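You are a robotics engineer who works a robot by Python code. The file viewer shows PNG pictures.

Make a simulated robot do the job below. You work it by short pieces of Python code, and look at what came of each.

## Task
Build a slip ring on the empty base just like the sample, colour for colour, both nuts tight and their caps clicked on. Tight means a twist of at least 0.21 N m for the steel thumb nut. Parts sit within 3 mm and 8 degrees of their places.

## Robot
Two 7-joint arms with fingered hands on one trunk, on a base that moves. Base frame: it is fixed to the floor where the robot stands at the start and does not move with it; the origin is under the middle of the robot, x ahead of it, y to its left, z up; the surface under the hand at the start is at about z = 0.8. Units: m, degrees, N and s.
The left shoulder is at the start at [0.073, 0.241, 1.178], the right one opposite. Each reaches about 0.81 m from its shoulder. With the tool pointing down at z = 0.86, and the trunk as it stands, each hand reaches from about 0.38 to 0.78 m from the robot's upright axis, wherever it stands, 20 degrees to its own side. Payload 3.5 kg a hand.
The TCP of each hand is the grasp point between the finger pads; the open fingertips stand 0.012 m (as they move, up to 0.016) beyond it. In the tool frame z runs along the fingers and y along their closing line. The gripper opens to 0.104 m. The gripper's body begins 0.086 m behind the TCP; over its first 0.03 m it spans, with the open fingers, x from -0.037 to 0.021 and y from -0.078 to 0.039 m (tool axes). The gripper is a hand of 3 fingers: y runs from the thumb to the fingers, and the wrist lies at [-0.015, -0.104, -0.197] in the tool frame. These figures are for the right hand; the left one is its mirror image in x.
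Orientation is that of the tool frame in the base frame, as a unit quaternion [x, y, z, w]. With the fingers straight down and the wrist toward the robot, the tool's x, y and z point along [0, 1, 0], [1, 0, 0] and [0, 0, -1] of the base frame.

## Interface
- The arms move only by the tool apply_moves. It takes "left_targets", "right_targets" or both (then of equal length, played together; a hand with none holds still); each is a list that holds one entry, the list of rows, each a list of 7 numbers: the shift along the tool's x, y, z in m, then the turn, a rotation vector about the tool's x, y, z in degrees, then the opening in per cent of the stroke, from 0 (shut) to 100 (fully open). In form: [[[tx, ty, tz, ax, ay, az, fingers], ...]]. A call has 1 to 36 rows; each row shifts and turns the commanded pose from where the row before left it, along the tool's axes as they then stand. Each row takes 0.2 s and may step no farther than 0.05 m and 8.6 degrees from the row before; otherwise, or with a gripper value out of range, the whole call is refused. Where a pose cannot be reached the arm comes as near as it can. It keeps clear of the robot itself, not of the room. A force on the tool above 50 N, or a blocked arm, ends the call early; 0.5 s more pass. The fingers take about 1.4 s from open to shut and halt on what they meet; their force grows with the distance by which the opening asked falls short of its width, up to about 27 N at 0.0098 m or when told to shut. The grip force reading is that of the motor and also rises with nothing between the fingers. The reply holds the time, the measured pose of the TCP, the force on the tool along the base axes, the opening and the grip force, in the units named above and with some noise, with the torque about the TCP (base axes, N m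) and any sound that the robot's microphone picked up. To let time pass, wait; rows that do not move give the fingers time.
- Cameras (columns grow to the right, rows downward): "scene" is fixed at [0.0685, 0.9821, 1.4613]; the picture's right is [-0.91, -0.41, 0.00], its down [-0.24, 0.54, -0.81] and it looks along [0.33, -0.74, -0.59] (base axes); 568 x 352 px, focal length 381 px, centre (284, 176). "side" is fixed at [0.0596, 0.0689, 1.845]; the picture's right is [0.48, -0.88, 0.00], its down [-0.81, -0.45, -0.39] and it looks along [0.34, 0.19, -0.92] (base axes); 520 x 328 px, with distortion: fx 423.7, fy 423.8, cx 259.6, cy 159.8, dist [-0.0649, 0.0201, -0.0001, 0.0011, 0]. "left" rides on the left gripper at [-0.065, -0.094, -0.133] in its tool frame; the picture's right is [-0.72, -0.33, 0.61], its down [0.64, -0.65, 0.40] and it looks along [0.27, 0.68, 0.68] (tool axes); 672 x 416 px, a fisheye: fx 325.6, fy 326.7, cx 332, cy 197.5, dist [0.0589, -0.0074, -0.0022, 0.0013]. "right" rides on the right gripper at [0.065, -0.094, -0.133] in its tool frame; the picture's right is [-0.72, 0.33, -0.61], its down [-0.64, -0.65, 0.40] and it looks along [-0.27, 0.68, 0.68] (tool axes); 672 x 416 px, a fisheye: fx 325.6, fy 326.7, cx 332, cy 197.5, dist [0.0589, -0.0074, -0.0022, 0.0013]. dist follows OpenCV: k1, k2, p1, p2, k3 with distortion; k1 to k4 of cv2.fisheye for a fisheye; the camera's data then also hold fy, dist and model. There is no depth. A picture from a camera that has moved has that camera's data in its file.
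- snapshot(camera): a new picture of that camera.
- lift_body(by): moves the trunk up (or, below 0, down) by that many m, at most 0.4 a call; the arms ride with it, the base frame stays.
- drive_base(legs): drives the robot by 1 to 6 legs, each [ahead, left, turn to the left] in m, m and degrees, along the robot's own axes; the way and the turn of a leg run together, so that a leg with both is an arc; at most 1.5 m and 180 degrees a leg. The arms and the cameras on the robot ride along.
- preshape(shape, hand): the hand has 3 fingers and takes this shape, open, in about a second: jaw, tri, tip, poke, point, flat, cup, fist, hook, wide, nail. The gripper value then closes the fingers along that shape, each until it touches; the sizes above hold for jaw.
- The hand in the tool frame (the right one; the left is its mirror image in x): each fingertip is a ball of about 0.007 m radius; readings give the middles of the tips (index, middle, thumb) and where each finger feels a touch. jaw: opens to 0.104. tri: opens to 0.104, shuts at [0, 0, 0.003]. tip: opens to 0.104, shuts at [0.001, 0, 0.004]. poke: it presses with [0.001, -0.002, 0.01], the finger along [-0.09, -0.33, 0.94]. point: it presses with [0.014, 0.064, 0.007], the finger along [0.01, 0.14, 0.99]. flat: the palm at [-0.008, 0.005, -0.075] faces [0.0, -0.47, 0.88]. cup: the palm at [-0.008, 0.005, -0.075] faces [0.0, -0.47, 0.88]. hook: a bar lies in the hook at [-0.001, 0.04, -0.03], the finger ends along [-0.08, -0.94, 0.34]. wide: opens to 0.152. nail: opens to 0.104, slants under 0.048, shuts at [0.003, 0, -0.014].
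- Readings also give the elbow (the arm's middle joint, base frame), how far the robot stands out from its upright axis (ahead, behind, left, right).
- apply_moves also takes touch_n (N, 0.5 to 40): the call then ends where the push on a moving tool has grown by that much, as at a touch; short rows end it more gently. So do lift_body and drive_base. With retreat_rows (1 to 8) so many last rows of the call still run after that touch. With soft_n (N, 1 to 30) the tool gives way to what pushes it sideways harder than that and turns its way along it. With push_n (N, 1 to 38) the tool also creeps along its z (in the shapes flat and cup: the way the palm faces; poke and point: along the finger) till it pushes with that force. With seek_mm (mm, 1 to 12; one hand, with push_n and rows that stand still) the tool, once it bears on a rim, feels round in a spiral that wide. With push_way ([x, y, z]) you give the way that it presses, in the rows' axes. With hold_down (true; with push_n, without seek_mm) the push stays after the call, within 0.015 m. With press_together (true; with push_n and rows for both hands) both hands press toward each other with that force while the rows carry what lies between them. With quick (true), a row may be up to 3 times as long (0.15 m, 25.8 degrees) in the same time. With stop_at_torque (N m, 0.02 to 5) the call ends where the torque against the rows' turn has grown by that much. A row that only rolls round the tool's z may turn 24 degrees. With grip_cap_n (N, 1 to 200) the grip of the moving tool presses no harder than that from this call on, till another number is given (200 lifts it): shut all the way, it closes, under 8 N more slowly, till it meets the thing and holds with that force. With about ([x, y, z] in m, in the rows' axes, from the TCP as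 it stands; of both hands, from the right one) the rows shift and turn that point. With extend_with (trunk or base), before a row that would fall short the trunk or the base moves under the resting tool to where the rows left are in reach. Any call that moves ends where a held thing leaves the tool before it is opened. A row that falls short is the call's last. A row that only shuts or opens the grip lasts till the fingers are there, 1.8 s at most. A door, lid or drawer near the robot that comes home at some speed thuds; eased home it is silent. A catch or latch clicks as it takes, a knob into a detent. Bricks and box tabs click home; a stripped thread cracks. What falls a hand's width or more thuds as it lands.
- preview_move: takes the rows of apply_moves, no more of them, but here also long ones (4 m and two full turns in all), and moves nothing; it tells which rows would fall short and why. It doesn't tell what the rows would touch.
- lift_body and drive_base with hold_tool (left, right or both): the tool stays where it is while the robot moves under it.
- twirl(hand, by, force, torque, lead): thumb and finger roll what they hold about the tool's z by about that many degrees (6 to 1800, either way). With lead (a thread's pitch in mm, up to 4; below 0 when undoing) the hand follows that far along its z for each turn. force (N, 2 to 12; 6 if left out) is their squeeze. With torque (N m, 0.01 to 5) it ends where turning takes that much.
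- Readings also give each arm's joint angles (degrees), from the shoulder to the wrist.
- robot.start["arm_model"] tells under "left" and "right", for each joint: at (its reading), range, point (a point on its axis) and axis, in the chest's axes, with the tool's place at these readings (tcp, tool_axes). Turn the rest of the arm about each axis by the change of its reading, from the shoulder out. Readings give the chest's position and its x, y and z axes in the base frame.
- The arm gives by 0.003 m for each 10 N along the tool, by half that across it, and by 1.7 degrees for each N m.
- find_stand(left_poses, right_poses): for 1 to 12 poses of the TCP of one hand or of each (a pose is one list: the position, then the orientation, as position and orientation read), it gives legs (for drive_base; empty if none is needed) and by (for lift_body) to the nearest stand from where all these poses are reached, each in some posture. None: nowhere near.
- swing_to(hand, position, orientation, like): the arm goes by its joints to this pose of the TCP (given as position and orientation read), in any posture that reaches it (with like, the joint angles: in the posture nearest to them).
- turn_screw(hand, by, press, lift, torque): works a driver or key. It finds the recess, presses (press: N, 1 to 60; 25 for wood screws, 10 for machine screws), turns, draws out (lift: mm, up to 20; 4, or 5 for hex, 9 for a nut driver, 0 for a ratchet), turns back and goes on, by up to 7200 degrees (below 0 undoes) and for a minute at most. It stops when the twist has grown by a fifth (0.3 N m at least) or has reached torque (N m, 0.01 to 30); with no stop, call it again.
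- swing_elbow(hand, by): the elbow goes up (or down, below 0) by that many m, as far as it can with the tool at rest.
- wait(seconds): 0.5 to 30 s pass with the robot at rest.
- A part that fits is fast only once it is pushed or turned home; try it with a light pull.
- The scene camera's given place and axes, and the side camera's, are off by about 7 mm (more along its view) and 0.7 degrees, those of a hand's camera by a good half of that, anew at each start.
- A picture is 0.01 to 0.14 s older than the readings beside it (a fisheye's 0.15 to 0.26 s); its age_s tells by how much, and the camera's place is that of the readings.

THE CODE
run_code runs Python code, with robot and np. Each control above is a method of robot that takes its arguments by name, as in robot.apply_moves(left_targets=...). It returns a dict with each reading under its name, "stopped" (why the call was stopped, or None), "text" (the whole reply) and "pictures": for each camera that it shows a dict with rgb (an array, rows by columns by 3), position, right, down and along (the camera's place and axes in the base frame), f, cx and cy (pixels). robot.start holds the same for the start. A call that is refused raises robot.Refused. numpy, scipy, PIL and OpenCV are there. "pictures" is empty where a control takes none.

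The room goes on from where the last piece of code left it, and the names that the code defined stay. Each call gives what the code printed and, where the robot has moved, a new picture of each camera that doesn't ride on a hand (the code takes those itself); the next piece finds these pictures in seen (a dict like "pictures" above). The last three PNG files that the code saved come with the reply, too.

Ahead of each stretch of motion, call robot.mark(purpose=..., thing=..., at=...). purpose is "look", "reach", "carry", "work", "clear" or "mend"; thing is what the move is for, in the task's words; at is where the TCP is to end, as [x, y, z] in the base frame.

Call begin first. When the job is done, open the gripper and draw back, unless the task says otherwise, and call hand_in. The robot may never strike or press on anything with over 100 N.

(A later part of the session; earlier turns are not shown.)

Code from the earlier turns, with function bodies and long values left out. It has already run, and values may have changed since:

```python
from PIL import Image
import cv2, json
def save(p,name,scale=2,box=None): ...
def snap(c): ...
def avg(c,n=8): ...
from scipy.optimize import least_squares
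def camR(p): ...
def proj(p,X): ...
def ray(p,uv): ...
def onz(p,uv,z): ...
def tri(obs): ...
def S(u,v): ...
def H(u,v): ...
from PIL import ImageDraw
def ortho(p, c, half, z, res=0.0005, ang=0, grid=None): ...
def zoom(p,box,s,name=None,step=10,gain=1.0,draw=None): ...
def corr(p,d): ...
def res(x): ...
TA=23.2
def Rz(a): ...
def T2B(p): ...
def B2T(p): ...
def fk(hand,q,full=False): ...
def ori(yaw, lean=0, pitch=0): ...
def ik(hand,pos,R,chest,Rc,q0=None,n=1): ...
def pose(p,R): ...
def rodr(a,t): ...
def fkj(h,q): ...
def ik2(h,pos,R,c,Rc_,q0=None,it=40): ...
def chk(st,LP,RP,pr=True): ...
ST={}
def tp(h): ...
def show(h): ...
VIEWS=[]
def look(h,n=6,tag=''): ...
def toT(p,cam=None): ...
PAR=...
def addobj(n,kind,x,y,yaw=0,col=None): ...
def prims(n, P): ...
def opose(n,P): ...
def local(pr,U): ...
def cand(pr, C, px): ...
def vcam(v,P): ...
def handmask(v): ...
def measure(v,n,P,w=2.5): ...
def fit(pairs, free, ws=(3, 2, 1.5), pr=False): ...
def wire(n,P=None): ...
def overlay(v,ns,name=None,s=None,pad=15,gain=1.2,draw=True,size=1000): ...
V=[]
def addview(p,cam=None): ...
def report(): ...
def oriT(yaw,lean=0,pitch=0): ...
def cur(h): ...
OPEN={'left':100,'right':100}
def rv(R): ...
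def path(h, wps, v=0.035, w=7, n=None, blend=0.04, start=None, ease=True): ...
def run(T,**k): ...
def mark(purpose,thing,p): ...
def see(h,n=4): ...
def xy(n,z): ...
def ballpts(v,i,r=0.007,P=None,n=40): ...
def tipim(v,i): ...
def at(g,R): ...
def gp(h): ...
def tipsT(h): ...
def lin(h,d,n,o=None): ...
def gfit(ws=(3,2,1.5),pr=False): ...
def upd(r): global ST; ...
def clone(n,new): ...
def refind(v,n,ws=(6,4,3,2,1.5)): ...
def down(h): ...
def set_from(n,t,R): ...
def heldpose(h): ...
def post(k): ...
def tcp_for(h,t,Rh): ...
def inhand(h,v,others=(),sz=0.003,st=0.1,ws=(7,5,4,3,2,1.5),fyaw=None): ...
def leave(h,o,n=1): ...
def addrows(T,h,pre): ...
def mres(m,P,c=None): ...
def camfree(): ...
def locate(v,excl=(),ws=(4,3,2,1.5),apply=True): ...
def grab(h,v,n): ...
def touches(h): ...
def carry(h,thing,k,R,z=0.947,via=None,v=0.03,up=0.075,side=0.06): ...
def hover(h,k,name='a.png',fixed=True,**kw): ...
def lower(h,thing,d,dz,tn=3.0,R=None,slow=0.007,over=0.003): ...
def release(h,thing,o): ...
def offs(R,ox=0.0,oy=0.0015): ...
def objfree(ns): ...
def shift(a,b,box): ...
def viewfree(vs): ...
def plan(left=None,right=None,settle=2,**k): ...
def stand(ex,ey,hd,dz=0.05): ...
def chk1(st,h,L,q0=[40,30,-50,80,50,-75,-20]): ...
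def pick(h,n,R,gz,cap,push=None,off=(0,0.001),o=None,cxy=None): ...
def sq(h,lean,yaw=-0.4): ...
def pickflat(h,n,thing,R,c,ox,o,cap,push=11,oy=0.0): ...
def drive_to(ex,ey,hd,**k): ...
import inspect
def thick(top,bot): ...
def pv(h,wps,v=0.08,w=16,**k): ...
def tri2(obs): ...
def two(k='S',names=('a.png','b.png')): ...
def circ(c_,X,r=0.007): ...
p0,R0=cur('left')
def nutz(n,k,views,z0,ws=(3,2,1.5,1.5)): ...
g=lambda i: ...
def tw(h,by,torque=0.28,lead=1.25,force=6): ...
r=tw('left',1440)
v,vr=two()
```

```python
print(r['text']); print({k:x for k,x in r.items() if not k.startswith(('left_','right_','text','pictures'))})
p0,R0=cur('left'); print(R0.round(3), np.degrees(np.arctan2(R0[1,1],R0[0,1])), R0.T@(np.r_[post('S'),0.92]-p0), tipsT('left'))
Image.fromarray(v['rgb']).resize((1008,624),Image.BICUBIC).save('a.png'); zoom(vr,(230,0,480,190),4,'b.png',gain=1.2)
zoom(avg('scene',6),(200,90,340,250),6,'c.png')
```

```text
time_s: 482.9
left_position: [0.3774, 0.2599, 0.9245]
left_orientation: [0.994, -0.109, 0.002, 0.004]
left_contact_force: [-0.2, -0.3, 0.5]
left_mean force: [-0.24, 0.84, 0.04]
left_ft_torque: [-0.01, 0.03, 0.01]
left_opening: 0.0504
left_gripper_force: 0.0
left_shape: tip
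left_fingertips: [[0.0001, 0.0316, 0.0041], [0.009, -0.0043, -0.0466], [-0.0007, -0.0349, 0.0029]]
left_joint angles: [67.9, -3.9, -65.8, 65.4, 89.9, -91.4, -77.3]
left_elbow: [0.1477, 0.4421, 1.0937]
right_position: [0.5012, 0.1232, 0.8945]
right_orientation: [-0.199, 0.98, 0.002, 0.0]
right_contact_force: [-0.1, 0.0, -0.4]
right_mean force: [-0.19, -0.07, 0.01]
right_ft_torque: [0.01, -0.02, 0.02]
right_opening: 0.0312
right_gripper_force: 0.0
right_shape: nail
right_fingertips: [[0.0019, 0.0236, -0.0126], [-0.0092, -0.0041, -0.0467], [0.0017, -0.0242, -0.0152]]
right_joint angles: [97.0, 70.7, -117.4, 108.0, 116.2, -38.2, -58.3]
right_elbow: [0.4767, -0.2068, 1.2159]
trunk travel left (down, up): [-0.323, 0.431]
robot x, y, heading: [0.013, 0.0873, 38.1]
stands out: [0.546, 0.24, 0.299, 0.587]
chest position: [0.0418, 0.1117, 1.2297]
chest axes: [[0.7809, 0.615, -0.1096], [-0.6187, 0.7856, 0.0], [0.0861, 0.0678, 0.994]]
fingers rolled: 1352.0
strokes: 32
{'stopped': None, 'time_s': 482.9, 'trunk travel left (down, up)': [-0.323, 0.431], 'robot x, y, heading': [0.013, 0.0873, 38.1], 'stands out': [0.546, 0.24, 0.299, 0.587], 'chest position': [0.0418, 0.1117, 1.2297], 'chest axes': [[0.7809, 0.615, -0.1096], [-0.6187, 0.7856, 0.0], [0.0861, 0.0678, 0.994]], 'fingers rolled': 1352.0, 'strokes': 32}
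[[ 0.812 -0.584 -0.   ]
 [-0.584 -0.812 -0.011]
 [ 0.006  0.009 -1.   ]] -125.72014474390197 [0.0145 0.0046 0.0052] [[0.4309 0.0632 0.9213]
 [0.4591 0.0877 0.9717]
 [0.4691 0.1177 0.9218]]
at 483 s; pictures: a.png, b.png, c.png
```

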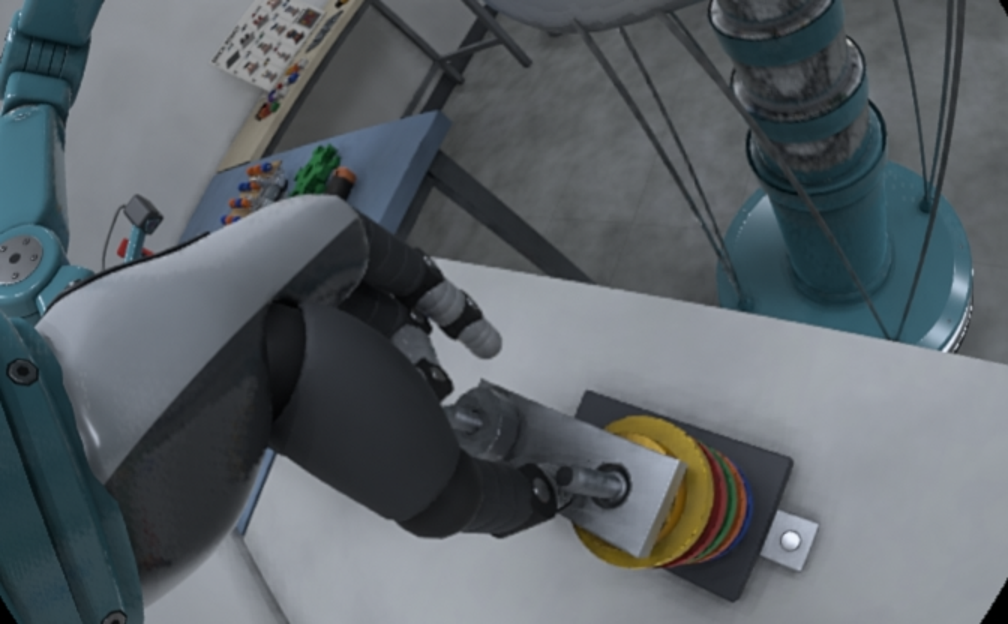

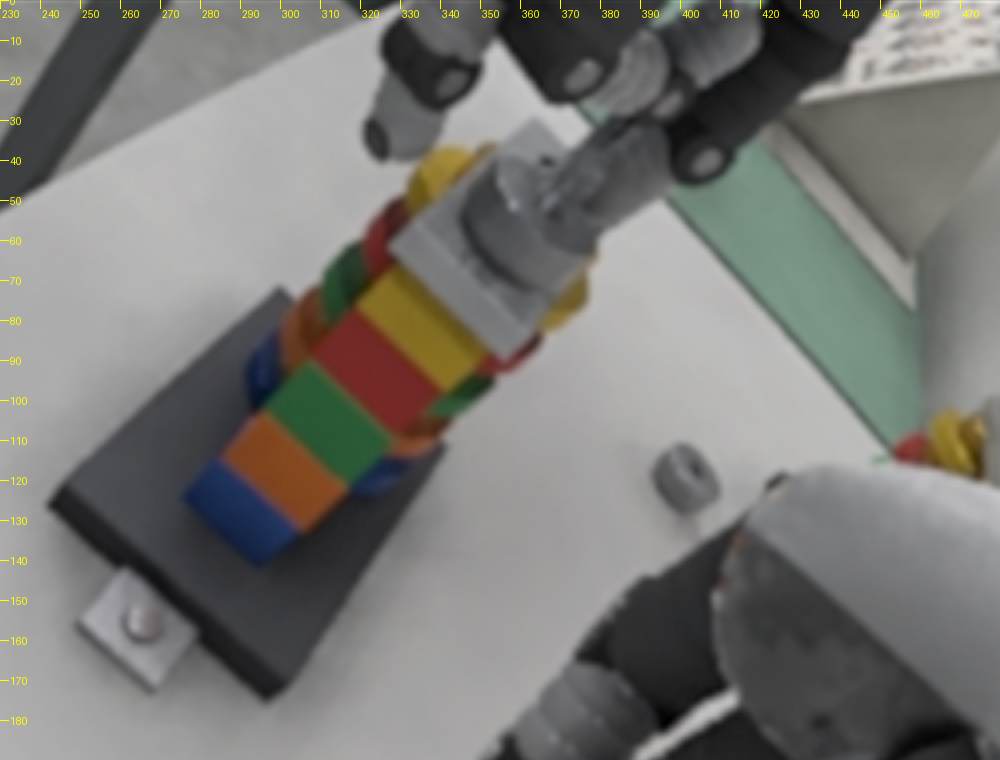

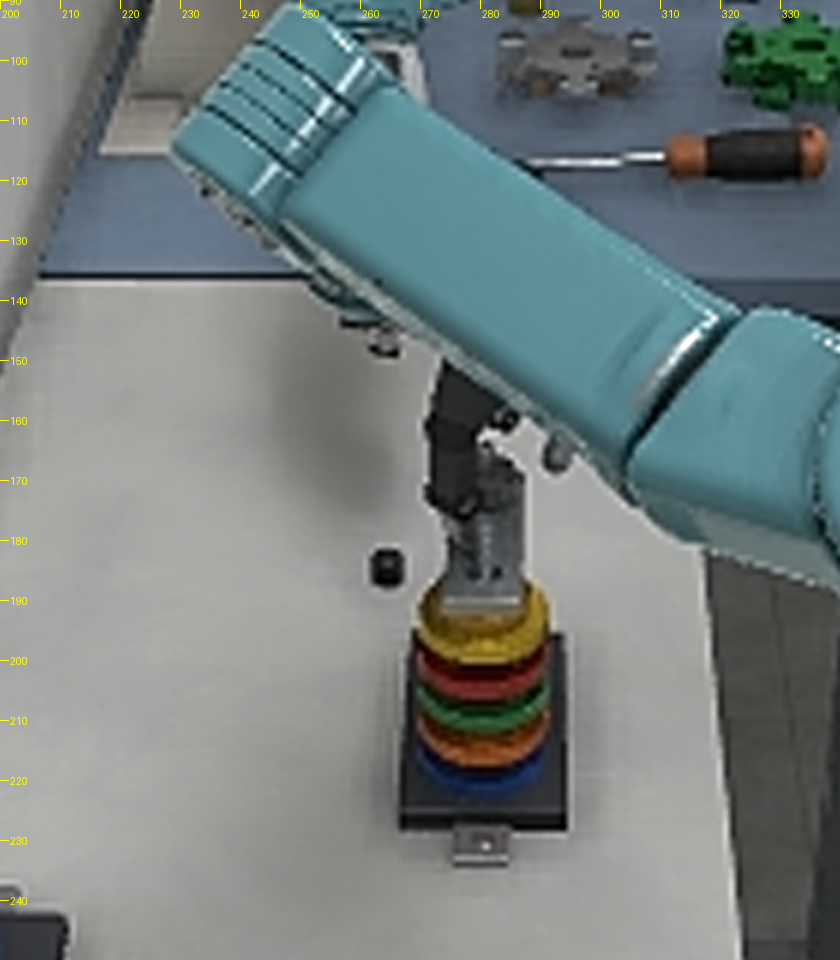

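```python
RN=oriT(5,0); p0,R0=cur('left'); cS=np.array([0.4587,0.0768])
tg=np.r_[cS+offs(RN,0.0005,0.0),0.9228]; mark('mend','thumb nut',tg)
OPEN['left']=47
wps=[(np.r_[cS+[-0.002,0.002],0.934],oriT(-122,0),36),(np.r_[cS,0.938],oriT(-60,0),34),(tg+[0,0,0.012],RN,34),(tg,RN,34)]
T=plan(left=wps,v=0.012,w=8,blend=0.006); t_=robot.preview_move(**T)['text']; print(len(T['left_targets'][0]),t_)
if 'fall short' not in t_:
    run(T); v,vr=two(); print(v['Rfix'].T@(np.r_[post('S'),0.919]-v['pfix']),tipsT('left')); nutz('n2','S',[v,vr],0.911)
```

```text
23 every row is in reach
left fingertips at the last pose, as now bent (base frame): [[0.42, 0.268, 0.918], [0.384, 0.259, 0.969], [0.361, 0.237, 0.919]]
left T [0.4591 0.0779 0.9224] F [ 0.407  -0.0657  0.    ] M [-0.0013  0.0223  0.01  ] open 0.0343 grip 0.1 q [  63.   -2.  -82.  102.   21. -100.   79.] stopped None
["left joints allow a turn about the tool's z of: [160.0, -60.0]"]
view 138 used ['base', 'capL', 'capR'] bad [] dTCP mm [ 0.8 -0.   0.4]
view 139 used ['base', 'capR'] bad [] dTCP mm [-0.5  0.9  0.4]
[-0.0011 -0.0017  0.0037] [[0.4851 0.0805 0.9192]
 [0.455  0.0861 0.9694]
 [0.4339 0.0762 0.9193]]
n2 [0.4588 0.0771 0.9106] [(45, 0.58), (48, 0.39)]
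at 488 s; pictures: scene, side, b.png, a.png
```

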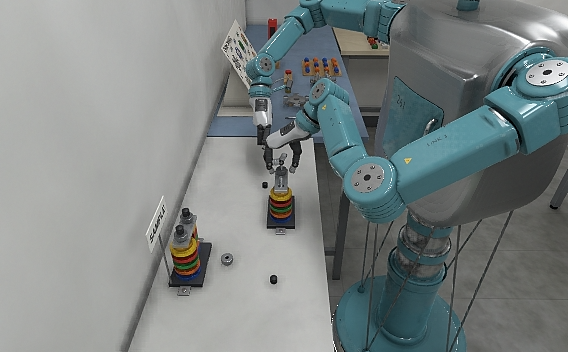

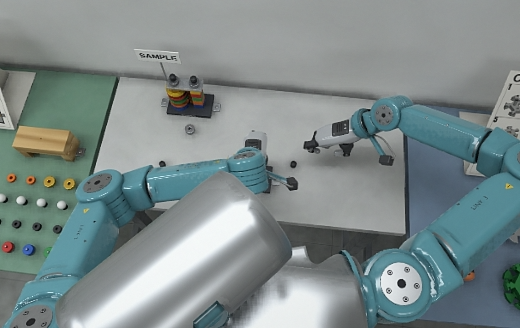

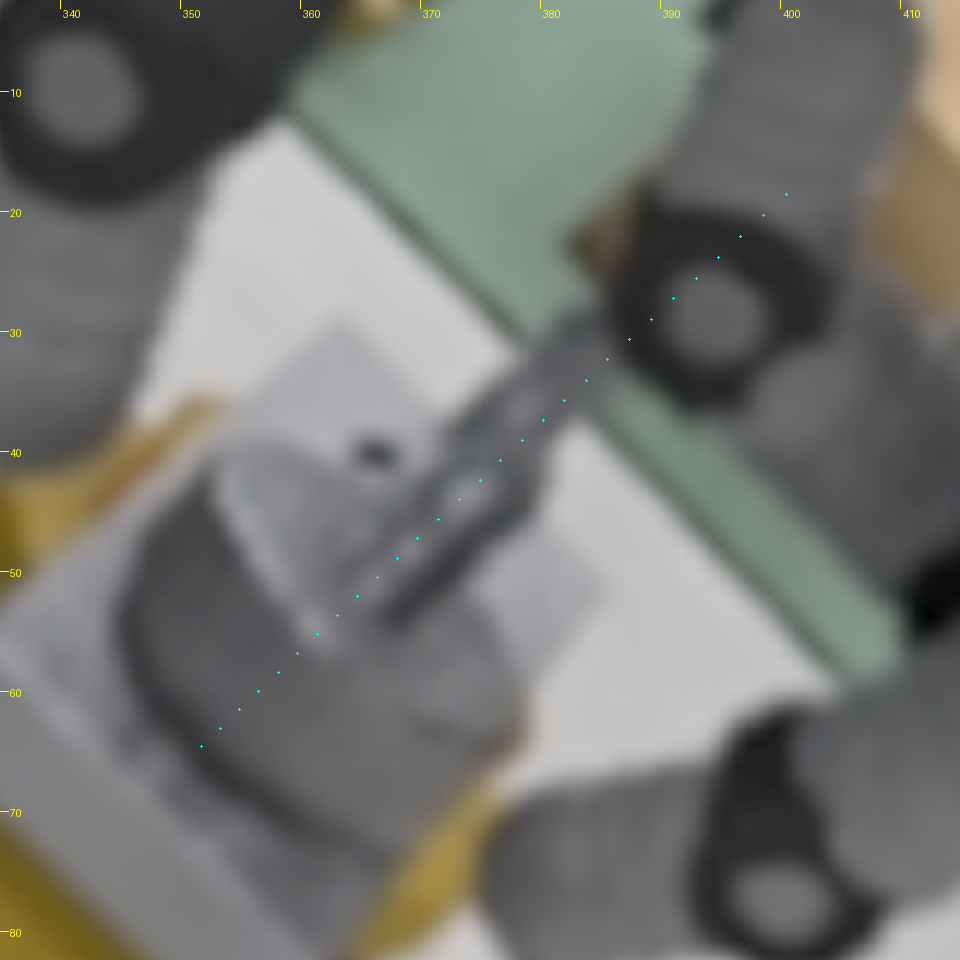

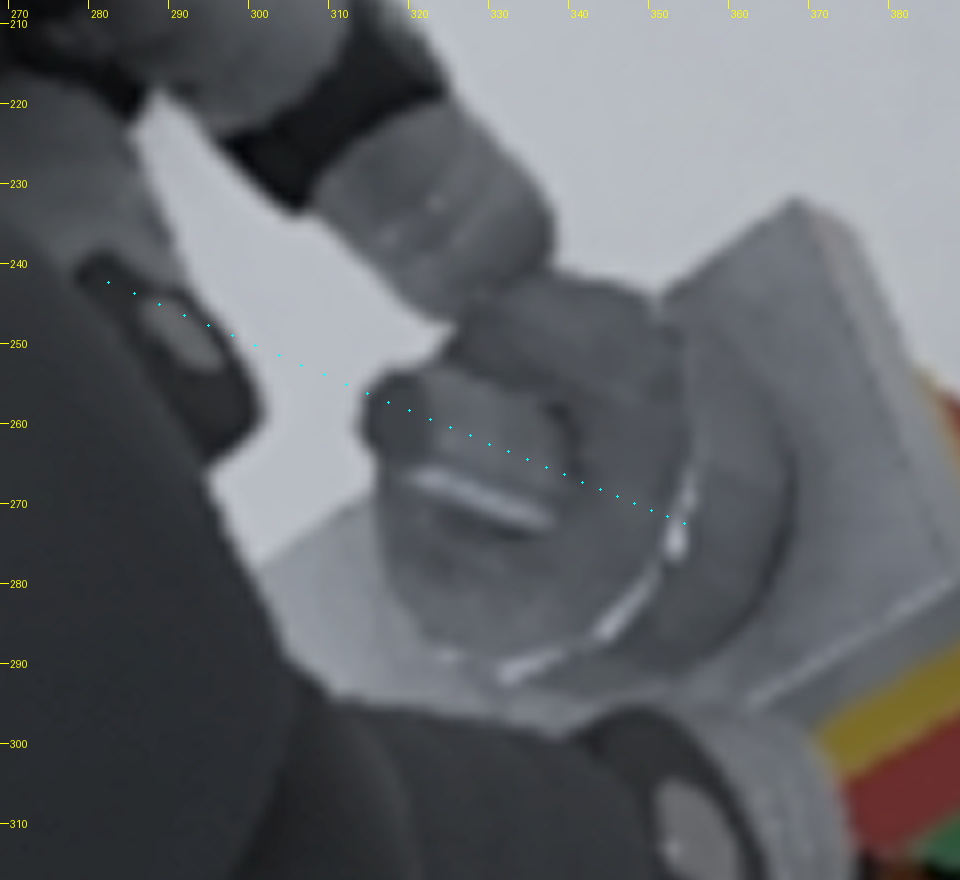

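```python
mark('work','thumb nut',cur('left')[0])
run({'left_targets':[[[-0.0004,-0.0011,0,0,0,0,34],[0]*7,[0]*7]]},grip_cap_n=200); touches('left')
y0=np.degrees(np.arctan2(*cur('left')[1][[1,0],1]))
run({'left_targets':[[[0,0,0.00002,0,0,5,0]]*16]},stop_at_torque=0.27); touches('left'); print('turned',y0-np.degrees(np.arctan2(*cur('left')[1][[1,0],1])))
```

```text
left T [0.459  0.0805 0.9211] F [-1.418   3.5453  0.2   ] M [-0.0026 -0.0315  0.11  ] open 0.0207 grip 27.3 q [  64.   -2.  -83.  102.   22. -100.   80.] stopped None
["left joints allow a turn about the tool's z of: [160.0, -60.0]"]
touch [[-0.0028, 0.0157, 0.004], None, [-0.002, -0.012, 0.0032]] tips [[-0.0006, 0.0192, 0.0041], [0.0094, -0.0047, -0.0536], [-0.0009, -0.0158, 0.0029]]
left T [0.4628 0.0793 0.9217] F [9.047  0.8007 0.1   ] M [-0.0643 -0.0486  0.13  ] open 0.0201 grip 27.0 q [ 75.  11. -84.  92.  76. -56. -12.] stopped None
["left joints allow a turn about the tool's z of: [80.0, -140.0]"]
touch [[-0.0022, 0.0149, 0.0041], None, [-0.0014, -0.0116, 0.002]] tips [[-0.0008, 0.018, 0.0042], [0.0084, -0.0035, -0.0581], [-0.0011, -0.0167, 0.0019]]
turned 79.60413873541782
at 493 s; pictures: scene, side
```

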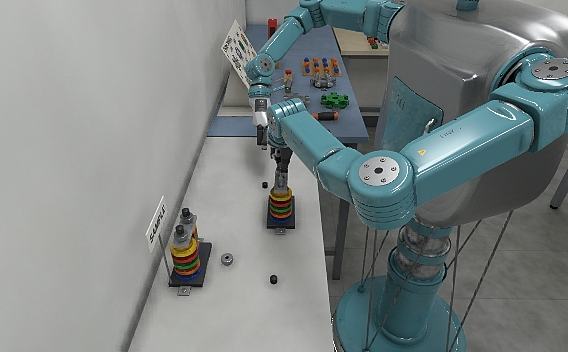

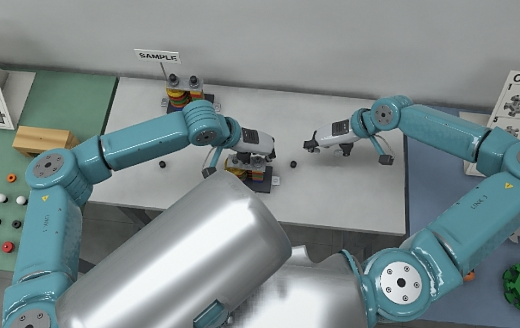

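```python
vprev=v; v,vr=two(); print(v['Rfix'].T@(np.r_[post('S'),0.919]-v['pfix'])); z=nutz('n2','S',[v,vr],0.911)
def topview(a,k,z,name=None,half=0.02,s=12000):
    cm=vcam(a,PAR); n=int(2*half*s); u=(np.arange(n)/s-half); X,Y=np.meshgrid(u,u); P3=np.stack([post(k)[0]-Y.ravel(),post(k)[1]-X.ravel(),np.full(n*n,z)],1)
    uv=proj(cm,P3).reshape(n,n,2).astype(np.float32); im=cv2.remap(a['f32'],uv[...,0],uv[...,1],cv2.INTER_CUBIC); return np.clip((im-50)*2.2,0,255).astype(np.uint8)
Image.fromarray(np.hstack([topview(vprev,'S',0.924),topview(v,'S',0.924)])).save('c.png')
```

```text
view 140 used [] bad ['base', 'capR'] dTCP mm [-0. -0.  0.]
view 141 used ['base'] bad ['capR'] dTCP mm [-1.1  0.4  0.1]
[-0.005   0.0014  0.0027]
n2 [0.4586 0.0764 0.9113] [(20, 0.5), (36, 0.59)]
at 493 s; pictures: b.png, a.png, c.png
```

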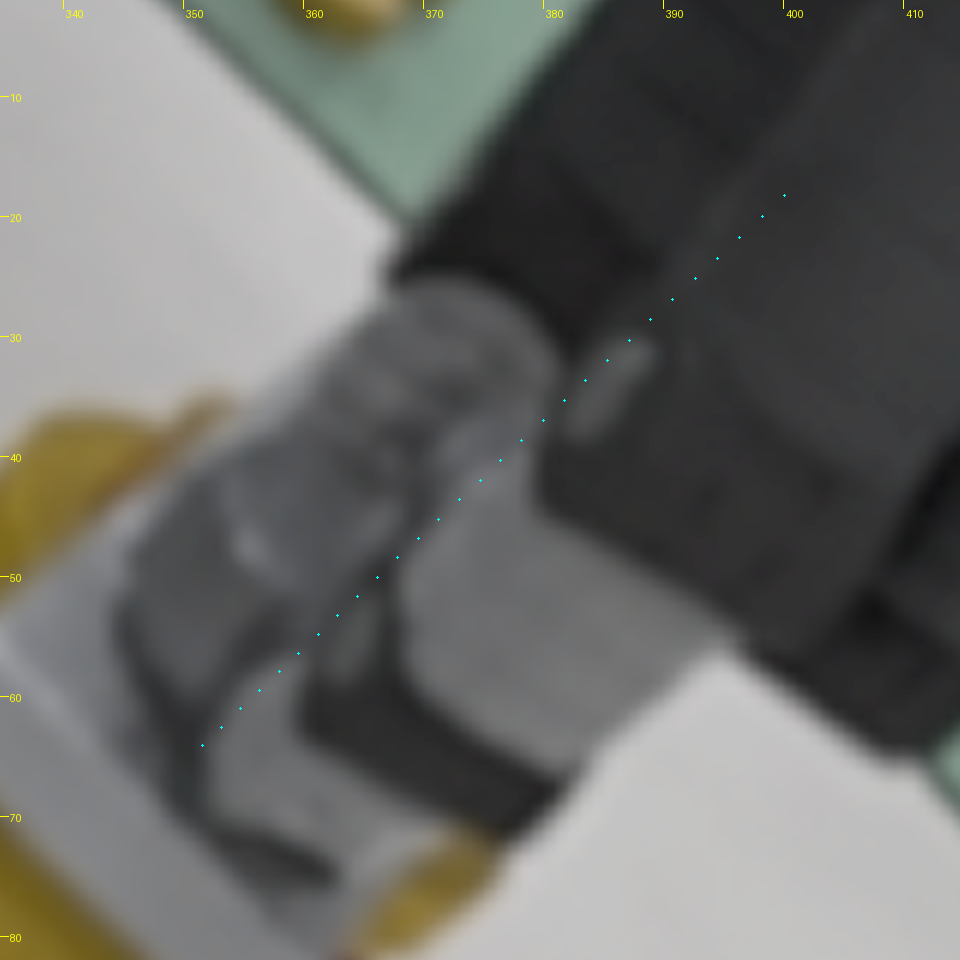

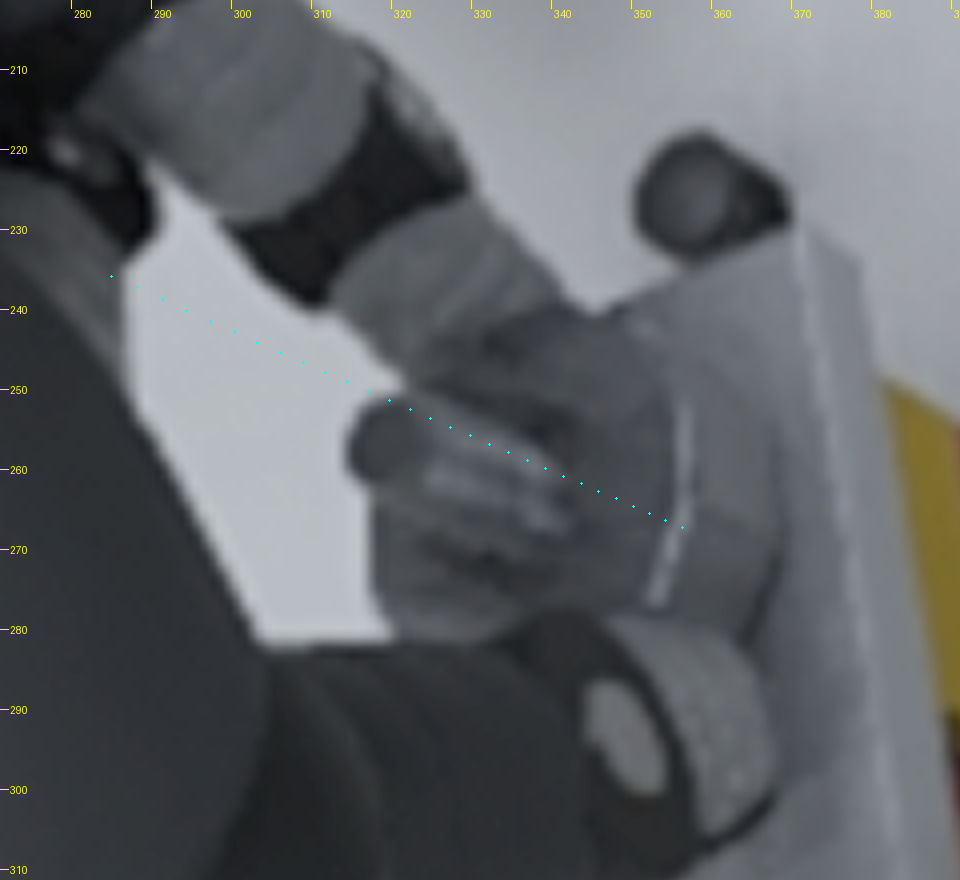

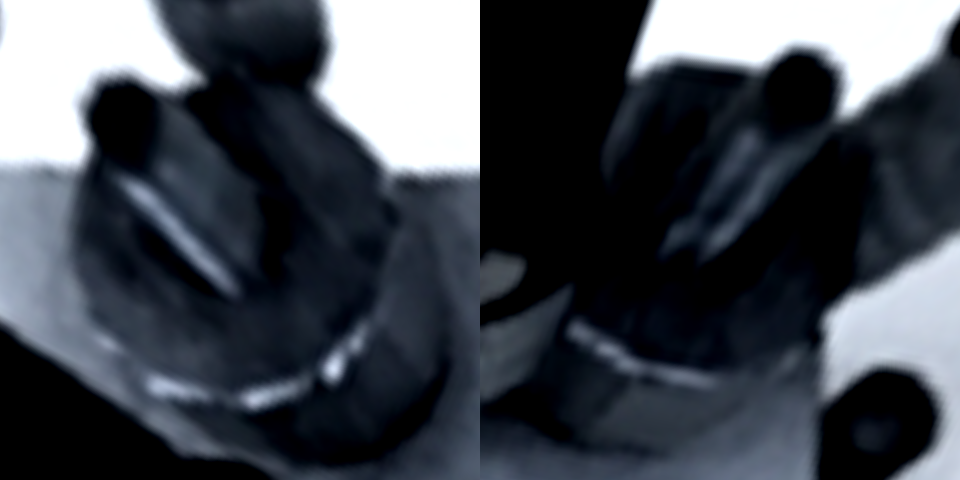

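```python
S0=np.array([0.655,0.293,0.915]); cands=[]
for a in V:
    try: cm=vcam(a,PAR)
    except Exception as e: continue
    d=S0-cm['position']; 
    if d@cm['along']<=0: continue
    u=np.ravel(proj(cm,S0)); Hh,W=a['rgb'].shape[:2]
    if 15<u[0]<W-15 and 15<u[1]<Hh-15 and np.linalg.norm(d)<0.42:
        m=a.get('mask'); occ=0 if m is None else m[max(0,int(u[1])-15):int(u[1])+15,max(0,int(u[0])-15):int(u[0])+15].mean()
        cands.append((a['id'],a['cam'],round(float(np.linalg.norm(d)),3),u.round(),round(float(np.degrees(np.arcsin(-d[2]/np.linalg.norm(d)))),0),round(float(occ),2)))
cands=[c_ for c_ in cands if c_[5]<0.6]; cands.sort(key=lambda c_:c_[2])
for c_ in cands[:24]: print(c_)
ims=[]
for c_ in cands[:24]:
    a=g(c_[0]); u=c_[3]; ims.append(np.array(zoom(a,(u[0]-55,u[1]-55,u[0]+55,u[1]+55),2,step=0,gain=1.2)))
while len(ims)%6: ims.append(ims[0]*0)
Image.fromarray(np.vstack([np.hstack(ims[i:i+6]) for i in range(0,len(ims),6)])).save('a.png')
```

```text
(129, 'left', 0.232, array([133., 137.]), 8.0, 0.14)
(38, 'left', 0.249, array([114.,  80.]), 11.0, 0.0)
(39, 'left', 0.249, array([115.,  80.]), 11.0, 0.0)
(28, 'left', 0.253, array([126.,  96.]), 14.0, 0.0)
(35, 'left', 0.253, array([126.,  95.]), 14.0, 0.0)
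(37, 'left', 0.253, array([126.,  96.]), 14.0, 0.0)
(53, 'left', 0.296, array([358.,  39.]), 23.0, 0.0)
(65, 'left', 0.296, array([358.,  39.]), 23.0, 0.0)
(8, 'left', 0.333, array([320.,  40.]), 20.0, 0.0)
(22, 'left', 0.333, array([103.,  88.]), 10.0, 0.0)
(24, 'left', 0.333, array([96., 74.]), 8.0, 0.0)
(23, 'left', 0.334, array([96., 76.]), 8.0, 0.0)
(90, 'left', 0.337, array([205., 145.]), 19.0, 0.0)
(93, 'left', 0.337, array([204., 145.]), 19.0, 0.0)
(104, 'left', 0.337, array([204., 145.]), 19.0, 0.0)
(110, 'left', 0.337, array([206., 145.]), 19.0, 0.0)
(123, 'left', 0.337, array([206., 145.]), 19.0, 0.0)
(125, 'left', 0.337, array([206., 145.]), 19.0, 0.0)
(126, 'left', 0.337, array([206., 145.]), 19.0, 0.0)
(91, 'right', 0.368, array([318.,  53.]), 28.0, 0.0)
(102, 'right', 0.369, array([311.,  58.]), 28.0, 0.0)
(107, 'right', 0.373, array([330.,  63.]), 27.0, 0.0)
(62, 'right', 0.374, array([314.,  52.]), 28.0, 0.0)
(87, 'left', 0.377, array([121., 280.]), 14.0, 0.0)
at 493 s; pictures: a.png
```

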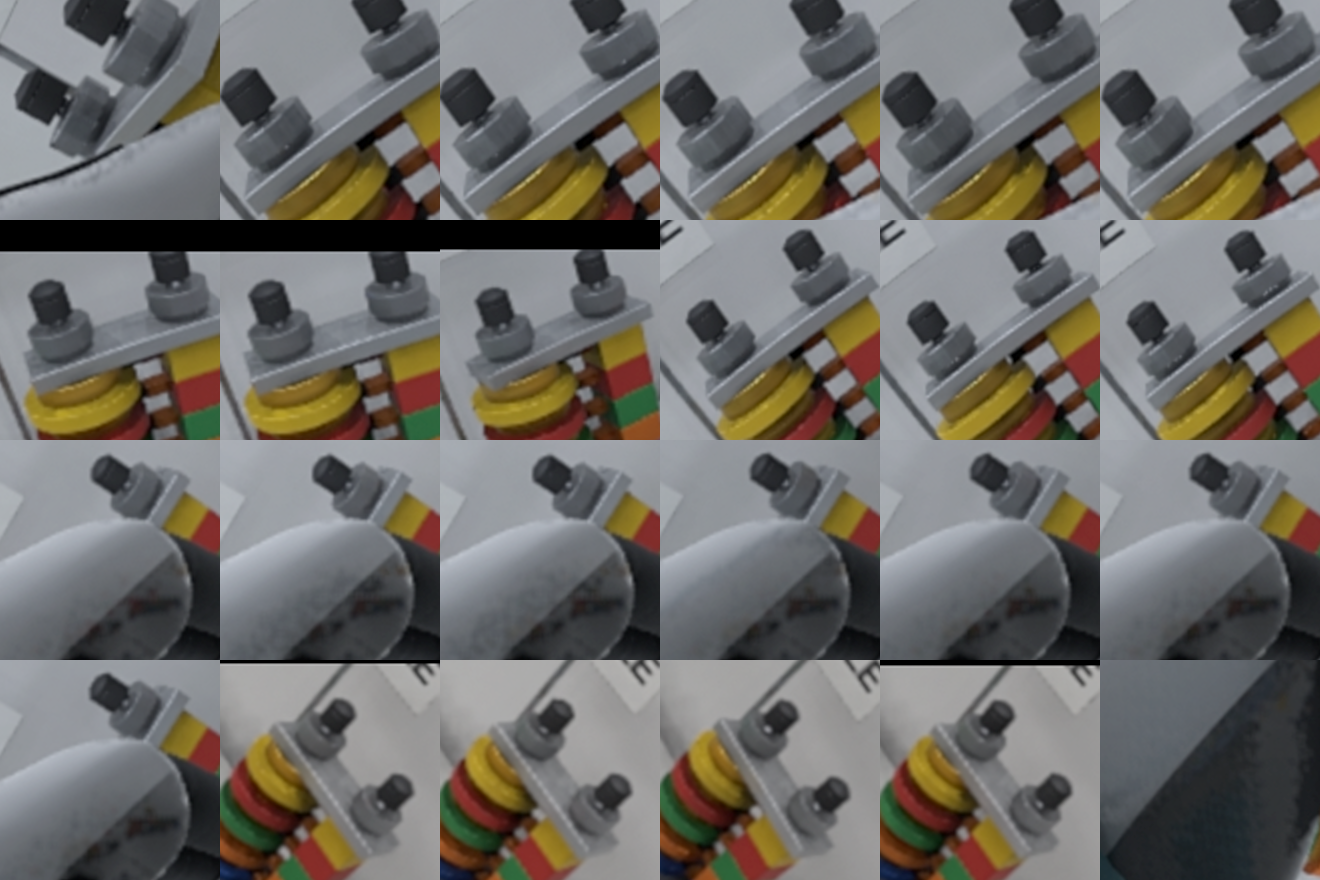

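```python
def upright(views,c2,zr=(0.89,0.95),half=0.026,s=10000,gain=1.3,lab=''):
    out=[]
    for a in views:
        cm=vcam(a,PAR); d=np.r_[c2,0]-np.r_[cm['position'][:2],0]; d/=np.linalg.norm(d); rgt=np.cross(d,[0,0,1.])
        us=np.arange(-half,half,1/s); zs=np.arange(zr[1],zr[0],-1/s); U,Z=np.meshgrid(us,zs)
        P3=np.r_[c2,0]+U.reshape(-1,1)*rgt+Z.reshape(-1,1)*np.array([0,0,1.])
        uv=proj(cm,P3).reshape(*U.shape,2).astype(np.float32); out.append(cv2.remap(a['f32'],uv[...,0],uv[...,1],cv2.INTER_CUBIC))
    im=np.clip(np.mean(out,0),0,255); im=Image.fromarray((255*(im/255)**(1/gain)).astype(np.uint8)); dr=ImageDraw.Draw(im)
    for z in np.arange(np.ceil(zr[0]*200)/200,zr[1],0.005): dr.line([(0,(zr[1]-z)*s),(12,(zr[1]-z)*s)],fill=(255,255,0)); dr.text((14,(zr[1]-z)*s-5),'%.0f'%(z*1000),fill=(255,255,0))
    el=np.degrees(np.arctan2(cm['position'][2]-0.92,np.linalg.norm(c2-cm['position'][:2]))); dr.text((100,5),lab+' el %.0f'%el,fill=(255,0,0))
    return np.array(im)
addobj('splate','plate',0.655,0.293) if False else None
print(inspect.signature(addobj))
for i in (38,28,53,129,126,91): zoom(g(i),(0,0,1,1),1)
def px(i,X): return np.ravel(proj(vcam(g(i),PAR),np.array(X)))
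ims=[]
for i in (38,53,91,129):
    u=px(i,S0); ims.append(np.array(zoom(g(i),(u[0]-70,u[1]-70,u[0]+70,u[1]+70),4,step=20,gain=1.2)))
Image.fromarray(np.vstack([np.hstack(ims[:2]),np.hstack(ims[2:])])).save('a.png')
```

```text
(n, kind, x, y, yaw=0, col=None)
at 493 s; pictures: a.png
```

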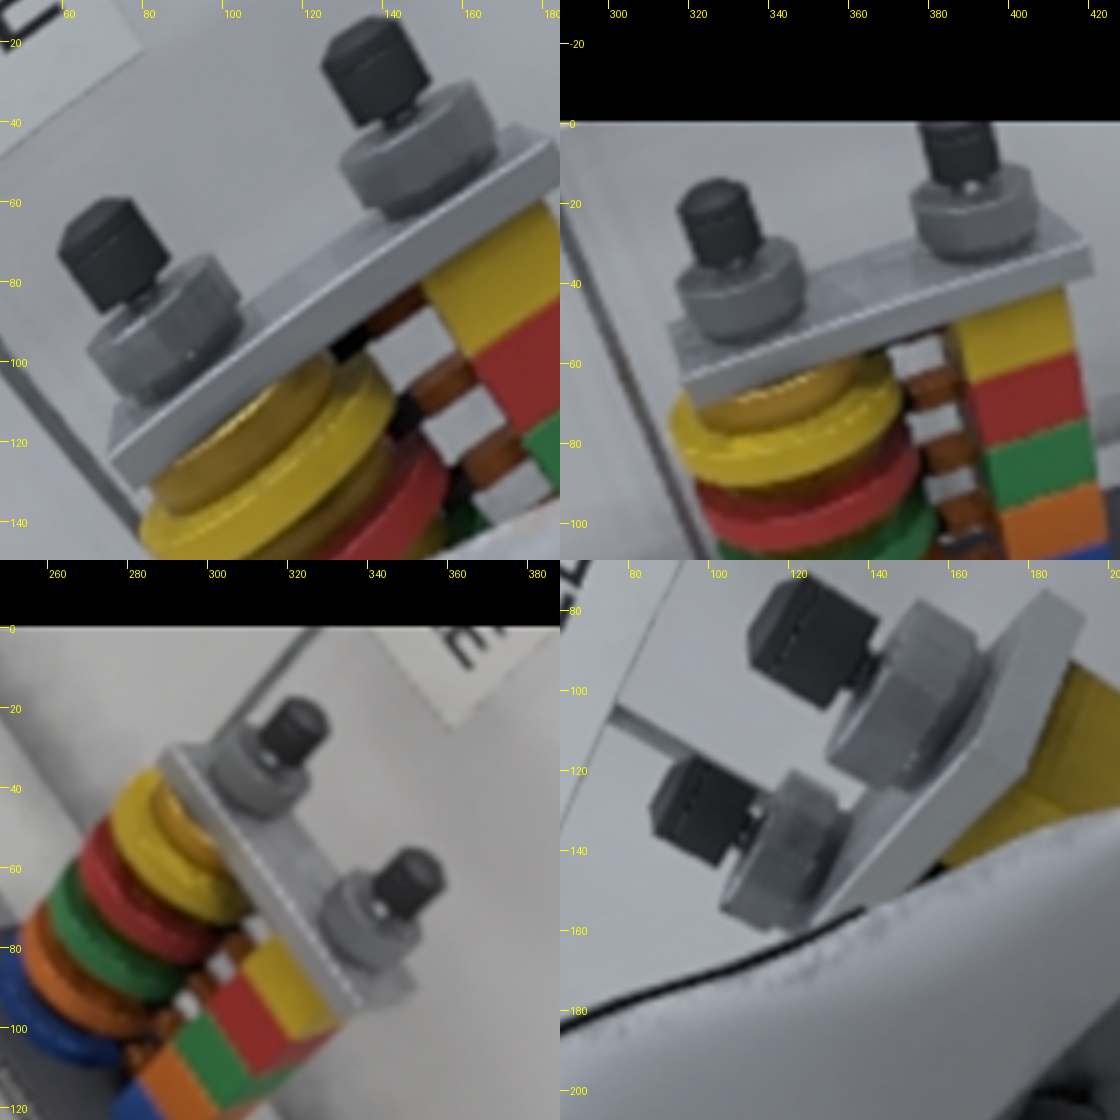

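```python
def tri3(obs,x0):
    cs=[(vcam(g(a),PAR),np.array(b,float)) for a,b in obs]
    r=least_squares(lambda X:np.concatenate([np.ravel(proj(c_,X))-u for c_,u in cs]),x0); return r.x,r.fun.round(1)
sS=tri3([(38,(138.0,27.5)),(91,(350.5,63.5)),(129,(126.5,88))],S0); print(sS)
sR=tri3([(38,(73,73)),(53,(327.8,23.5)),(91,(321.7,26)),(129,(99.5,129.8))],S0); print(sR, np.linalg.norm(sS[0]-sR[0]))
A=[upright([g(129)],sS[0][:2],half=0.024,s=8000,lab='129'),upright([g(38),g(39)],sS[0][:2],half=0.024,s=8000,lab='38'),upright([g(123),g(125),g(126)],sS[0][:2],half=0.024,s=8000,lab='126')]
B=[upright([g(53),g(65)],sS[0][:2],half=0.024,s=8000,lab='53'),upright([g(139)],post('S'),half=0.024,s=8000,lab='mine139'),upright([g(135)],post('S'),half=0.024,s=8000,lab='mine135')]
Image.fromarray(np.vstack([np.hstack(A),np.hstack(B)])).save('a.png')
```

```text
(array([0.6605, 0.2603, 0.9358]), array([-0.3, -0.5,  0.1, -0. ,  0.4,  0.3]))
(array([0.6604, 0.3136, 0.9358]), array([ 0.1, -0.8, -0.7,  0.5,  0.4,  0.1,  0.4,  0.5])) 0.05320412900063172
at 493 s; pictures: a.png
```

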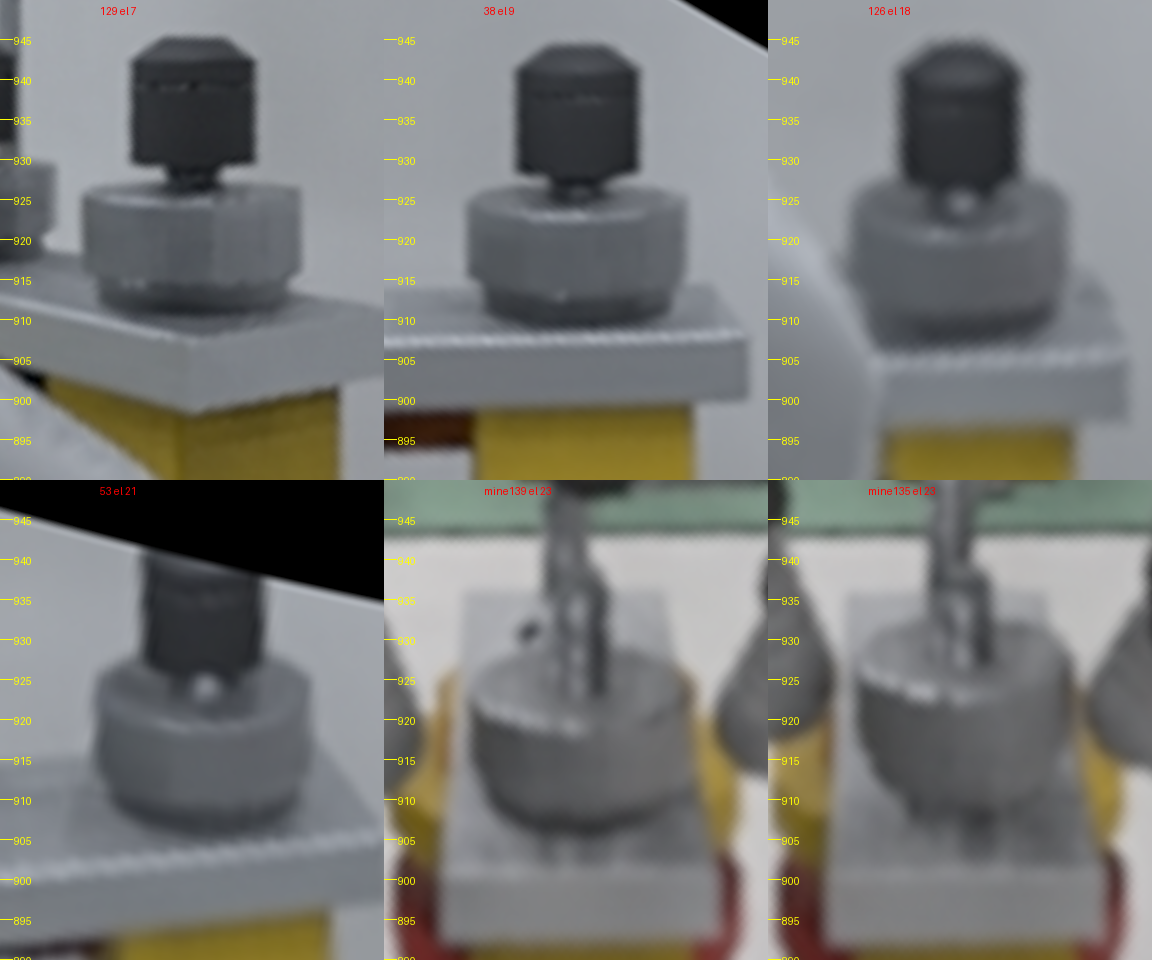

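```python
PAR['plH']=0.0078
RN=oriT(8,0); p0,R0=cur('left'); top=np.r_[cS,0.953]; mark('mend','thumb nut',np.r_[cS,0.9235])
run({'left_targets':[[[0,0,0,0,0,0,33]]]}); p0,R0=cur('left')
T=plan(left=[(np.r_[p0[:2],0.938],oriT(-70,0),34),(top,RN,60)],v=0.012,w=8,blend=0.006,settle=0); run(T)
upd(robot.preshape(shape='tri',hand='left')); OPEN['left']=100; print(ST['left_fingertips'])
T=plan(left=[(np.r_[cS+offs(RN,-0.001,0),0.946],RN,37),(np.r_[cS+offs(RN,-0.001,0),0.936],RN,37)],n=6,blend=0.003); run(T); touches('left')
v,vr=two(); print(v['Rfix'].T@(np.r_[post('S'),0.919]-v['pfix']),tipsT('left'))
```

```text
left T [0.4635 0.08   0.9217] F [ 0.5121 -0.3283  0.8   ] M [-0.0039 -0.0092  0.01  ] open 0.0345 grip 0.1 q [ 75.  11. -84.  92.  76. -56. -12.] stopped None
["left joints allow a turn about the tool's z of: [80.0, -140.0]"]
left T [0.455  0.0736 0.953 ] F [ 0.0919 -0.0394 -0.3   ] M [-0.0026 -0.0315  0.    ] open 0.062 grip 0.1 q [  73.   -3.  -86.  104.   32. -102.   89.] stopped None
["left joints allow a turn about the tool's z of: [170.0, -60.0]"]
[[-0.009, 0.0578, 0.0027], [0.0095, 0.0522, 0.0048], [-0.001, -0.0581, 0.0024]]
left T [0.4581 0.0772 0.9371] F [-0.3414 -1.0504 -0.1   ] M [-0.0013  0.0223 -0.01  ] open 0.0397 grip 0.0 q [ 75.  -3. -90. 102.  32. -99.  92.] stopped None
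["left joints allow a turn about the tool's z of: [160.0, -60.0]"]
touch None tips [[-0.0086, 0.0255, 0.0037], [0.0087, 0.0259, 0.0036], [-0.0001, -0.0268, 0.0036]]
view 142 used ['base', 'capL', 'capR'] bad [] dTCP mm [-0.8  1.   0.7]
view 143 used ['base', 'capR'] bad [] dTCP mm [-1.4  0.6 -0.2]
[-0.0016  0.0008  0.0188] [[0.4838 0.0733 0.9341]
 [0.4817 0.0905 0.9342]
 [0.4308 0.0742 0.9342]]
at 502 s; pictures: scene, side, b.png, a.png
```

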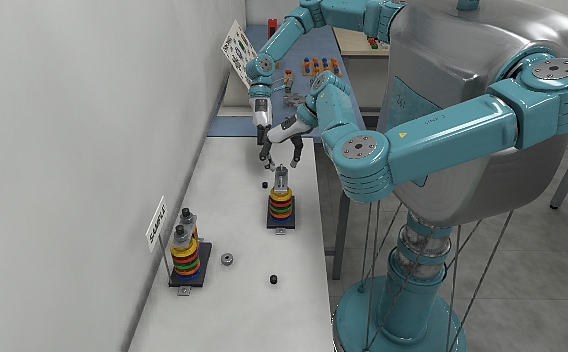

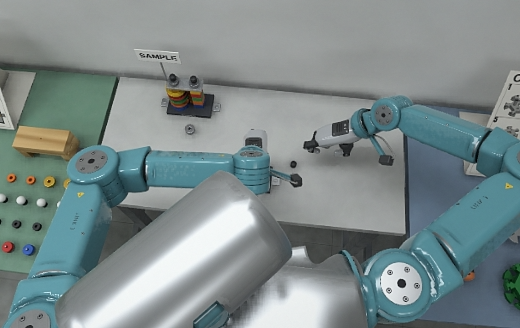

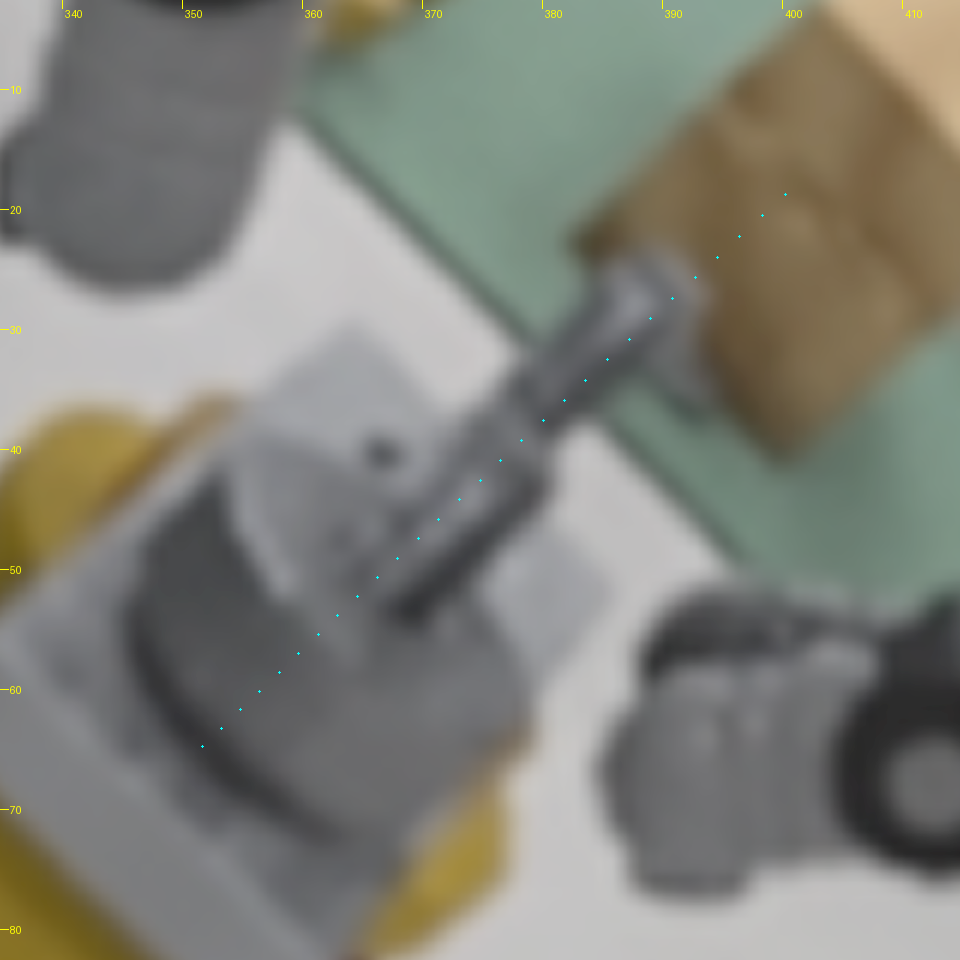

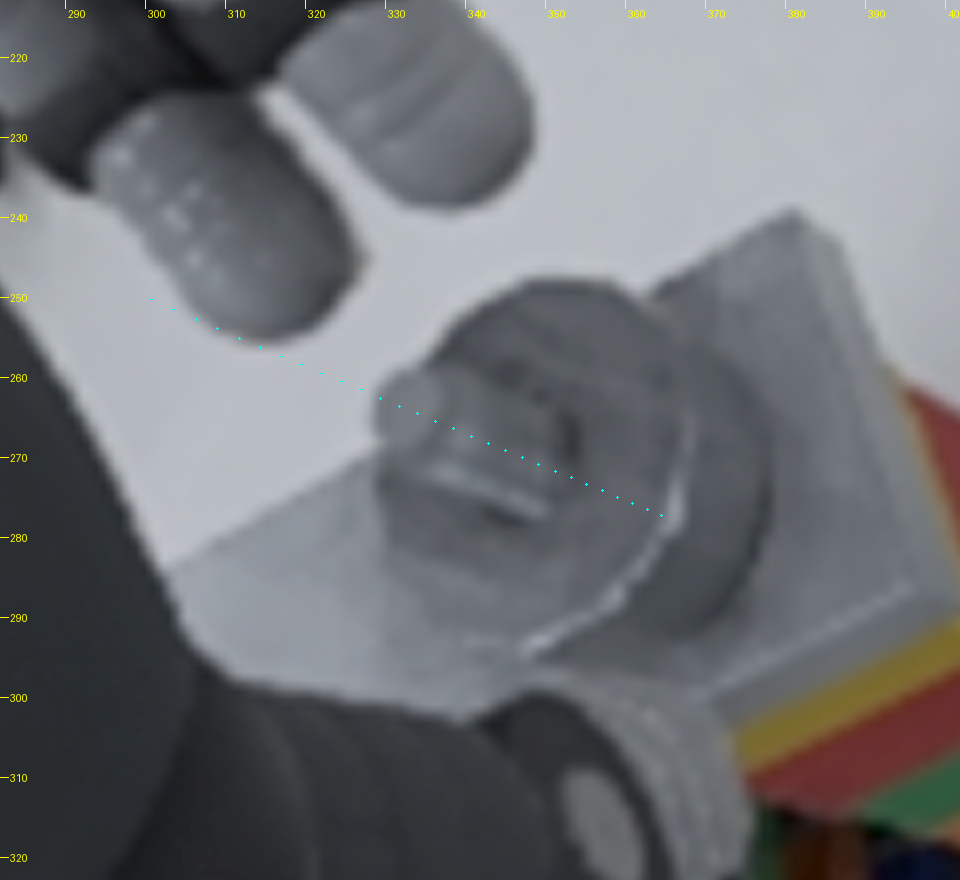

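```python
def yawof(h): return np.degrees(np.arctan2(*cur(h)[1][[1,0],1]))
def nutM(h,k):
    F=Rz(-TA)@np.array(ST.get(h+'_mean force',ST[h+'_contact_force'])); Mz=ST[h+'_ft_torque'][2]; r_=post(k)-cur(h)[0][:2]
    return Mz-(r_[0]*F[1]-r_[1]*F[0])
mark('work','thumb nut',np.r_[cS,0.9228])
run({'left_targets':[[[-0.0008,0.0002,0.005,0,0,0,36],[-0.0008,0.0001,0.006,0,0,0,35],[0,0,0.0035,0,0,0,34],[0]*7,[0]*7,[0]*7]]}); touches('left'); print('M',nutM('left','S'),yawof('left'))
v0=see('left',6); locate(v0)
```

```text
left T [0.458  0.0746 0.922 ] F [ 0.6827 -3.2302  0.1   ] M [-0.0092  0.0039 -0.05  ] open 0.0184 grip 26.9 q [ 73.  -3. -91. 101.  30. -97.  92.] stopped None
["left joints allow a turn about the tool's z of: [160.0, -60.0]"]
touch [[-0.0073, 0.0119, 0.0031], [0.0094, 0.0146, 0.0037], [0.0003, -0.0104, 0.0026]] tips [[-0.0094, 0.0132, 0.0037], [0.0091, 0.0168, 0.0031], [-0.0012, -0.012, 0.0018]]
M -0.048019722149109025 7.978409779839846
view 144 used ['base', 'capL', 'capR'] bad [] dTCP mm [-0.5  0.8 -0.4]
at 504 s; pictures: scene, side
```

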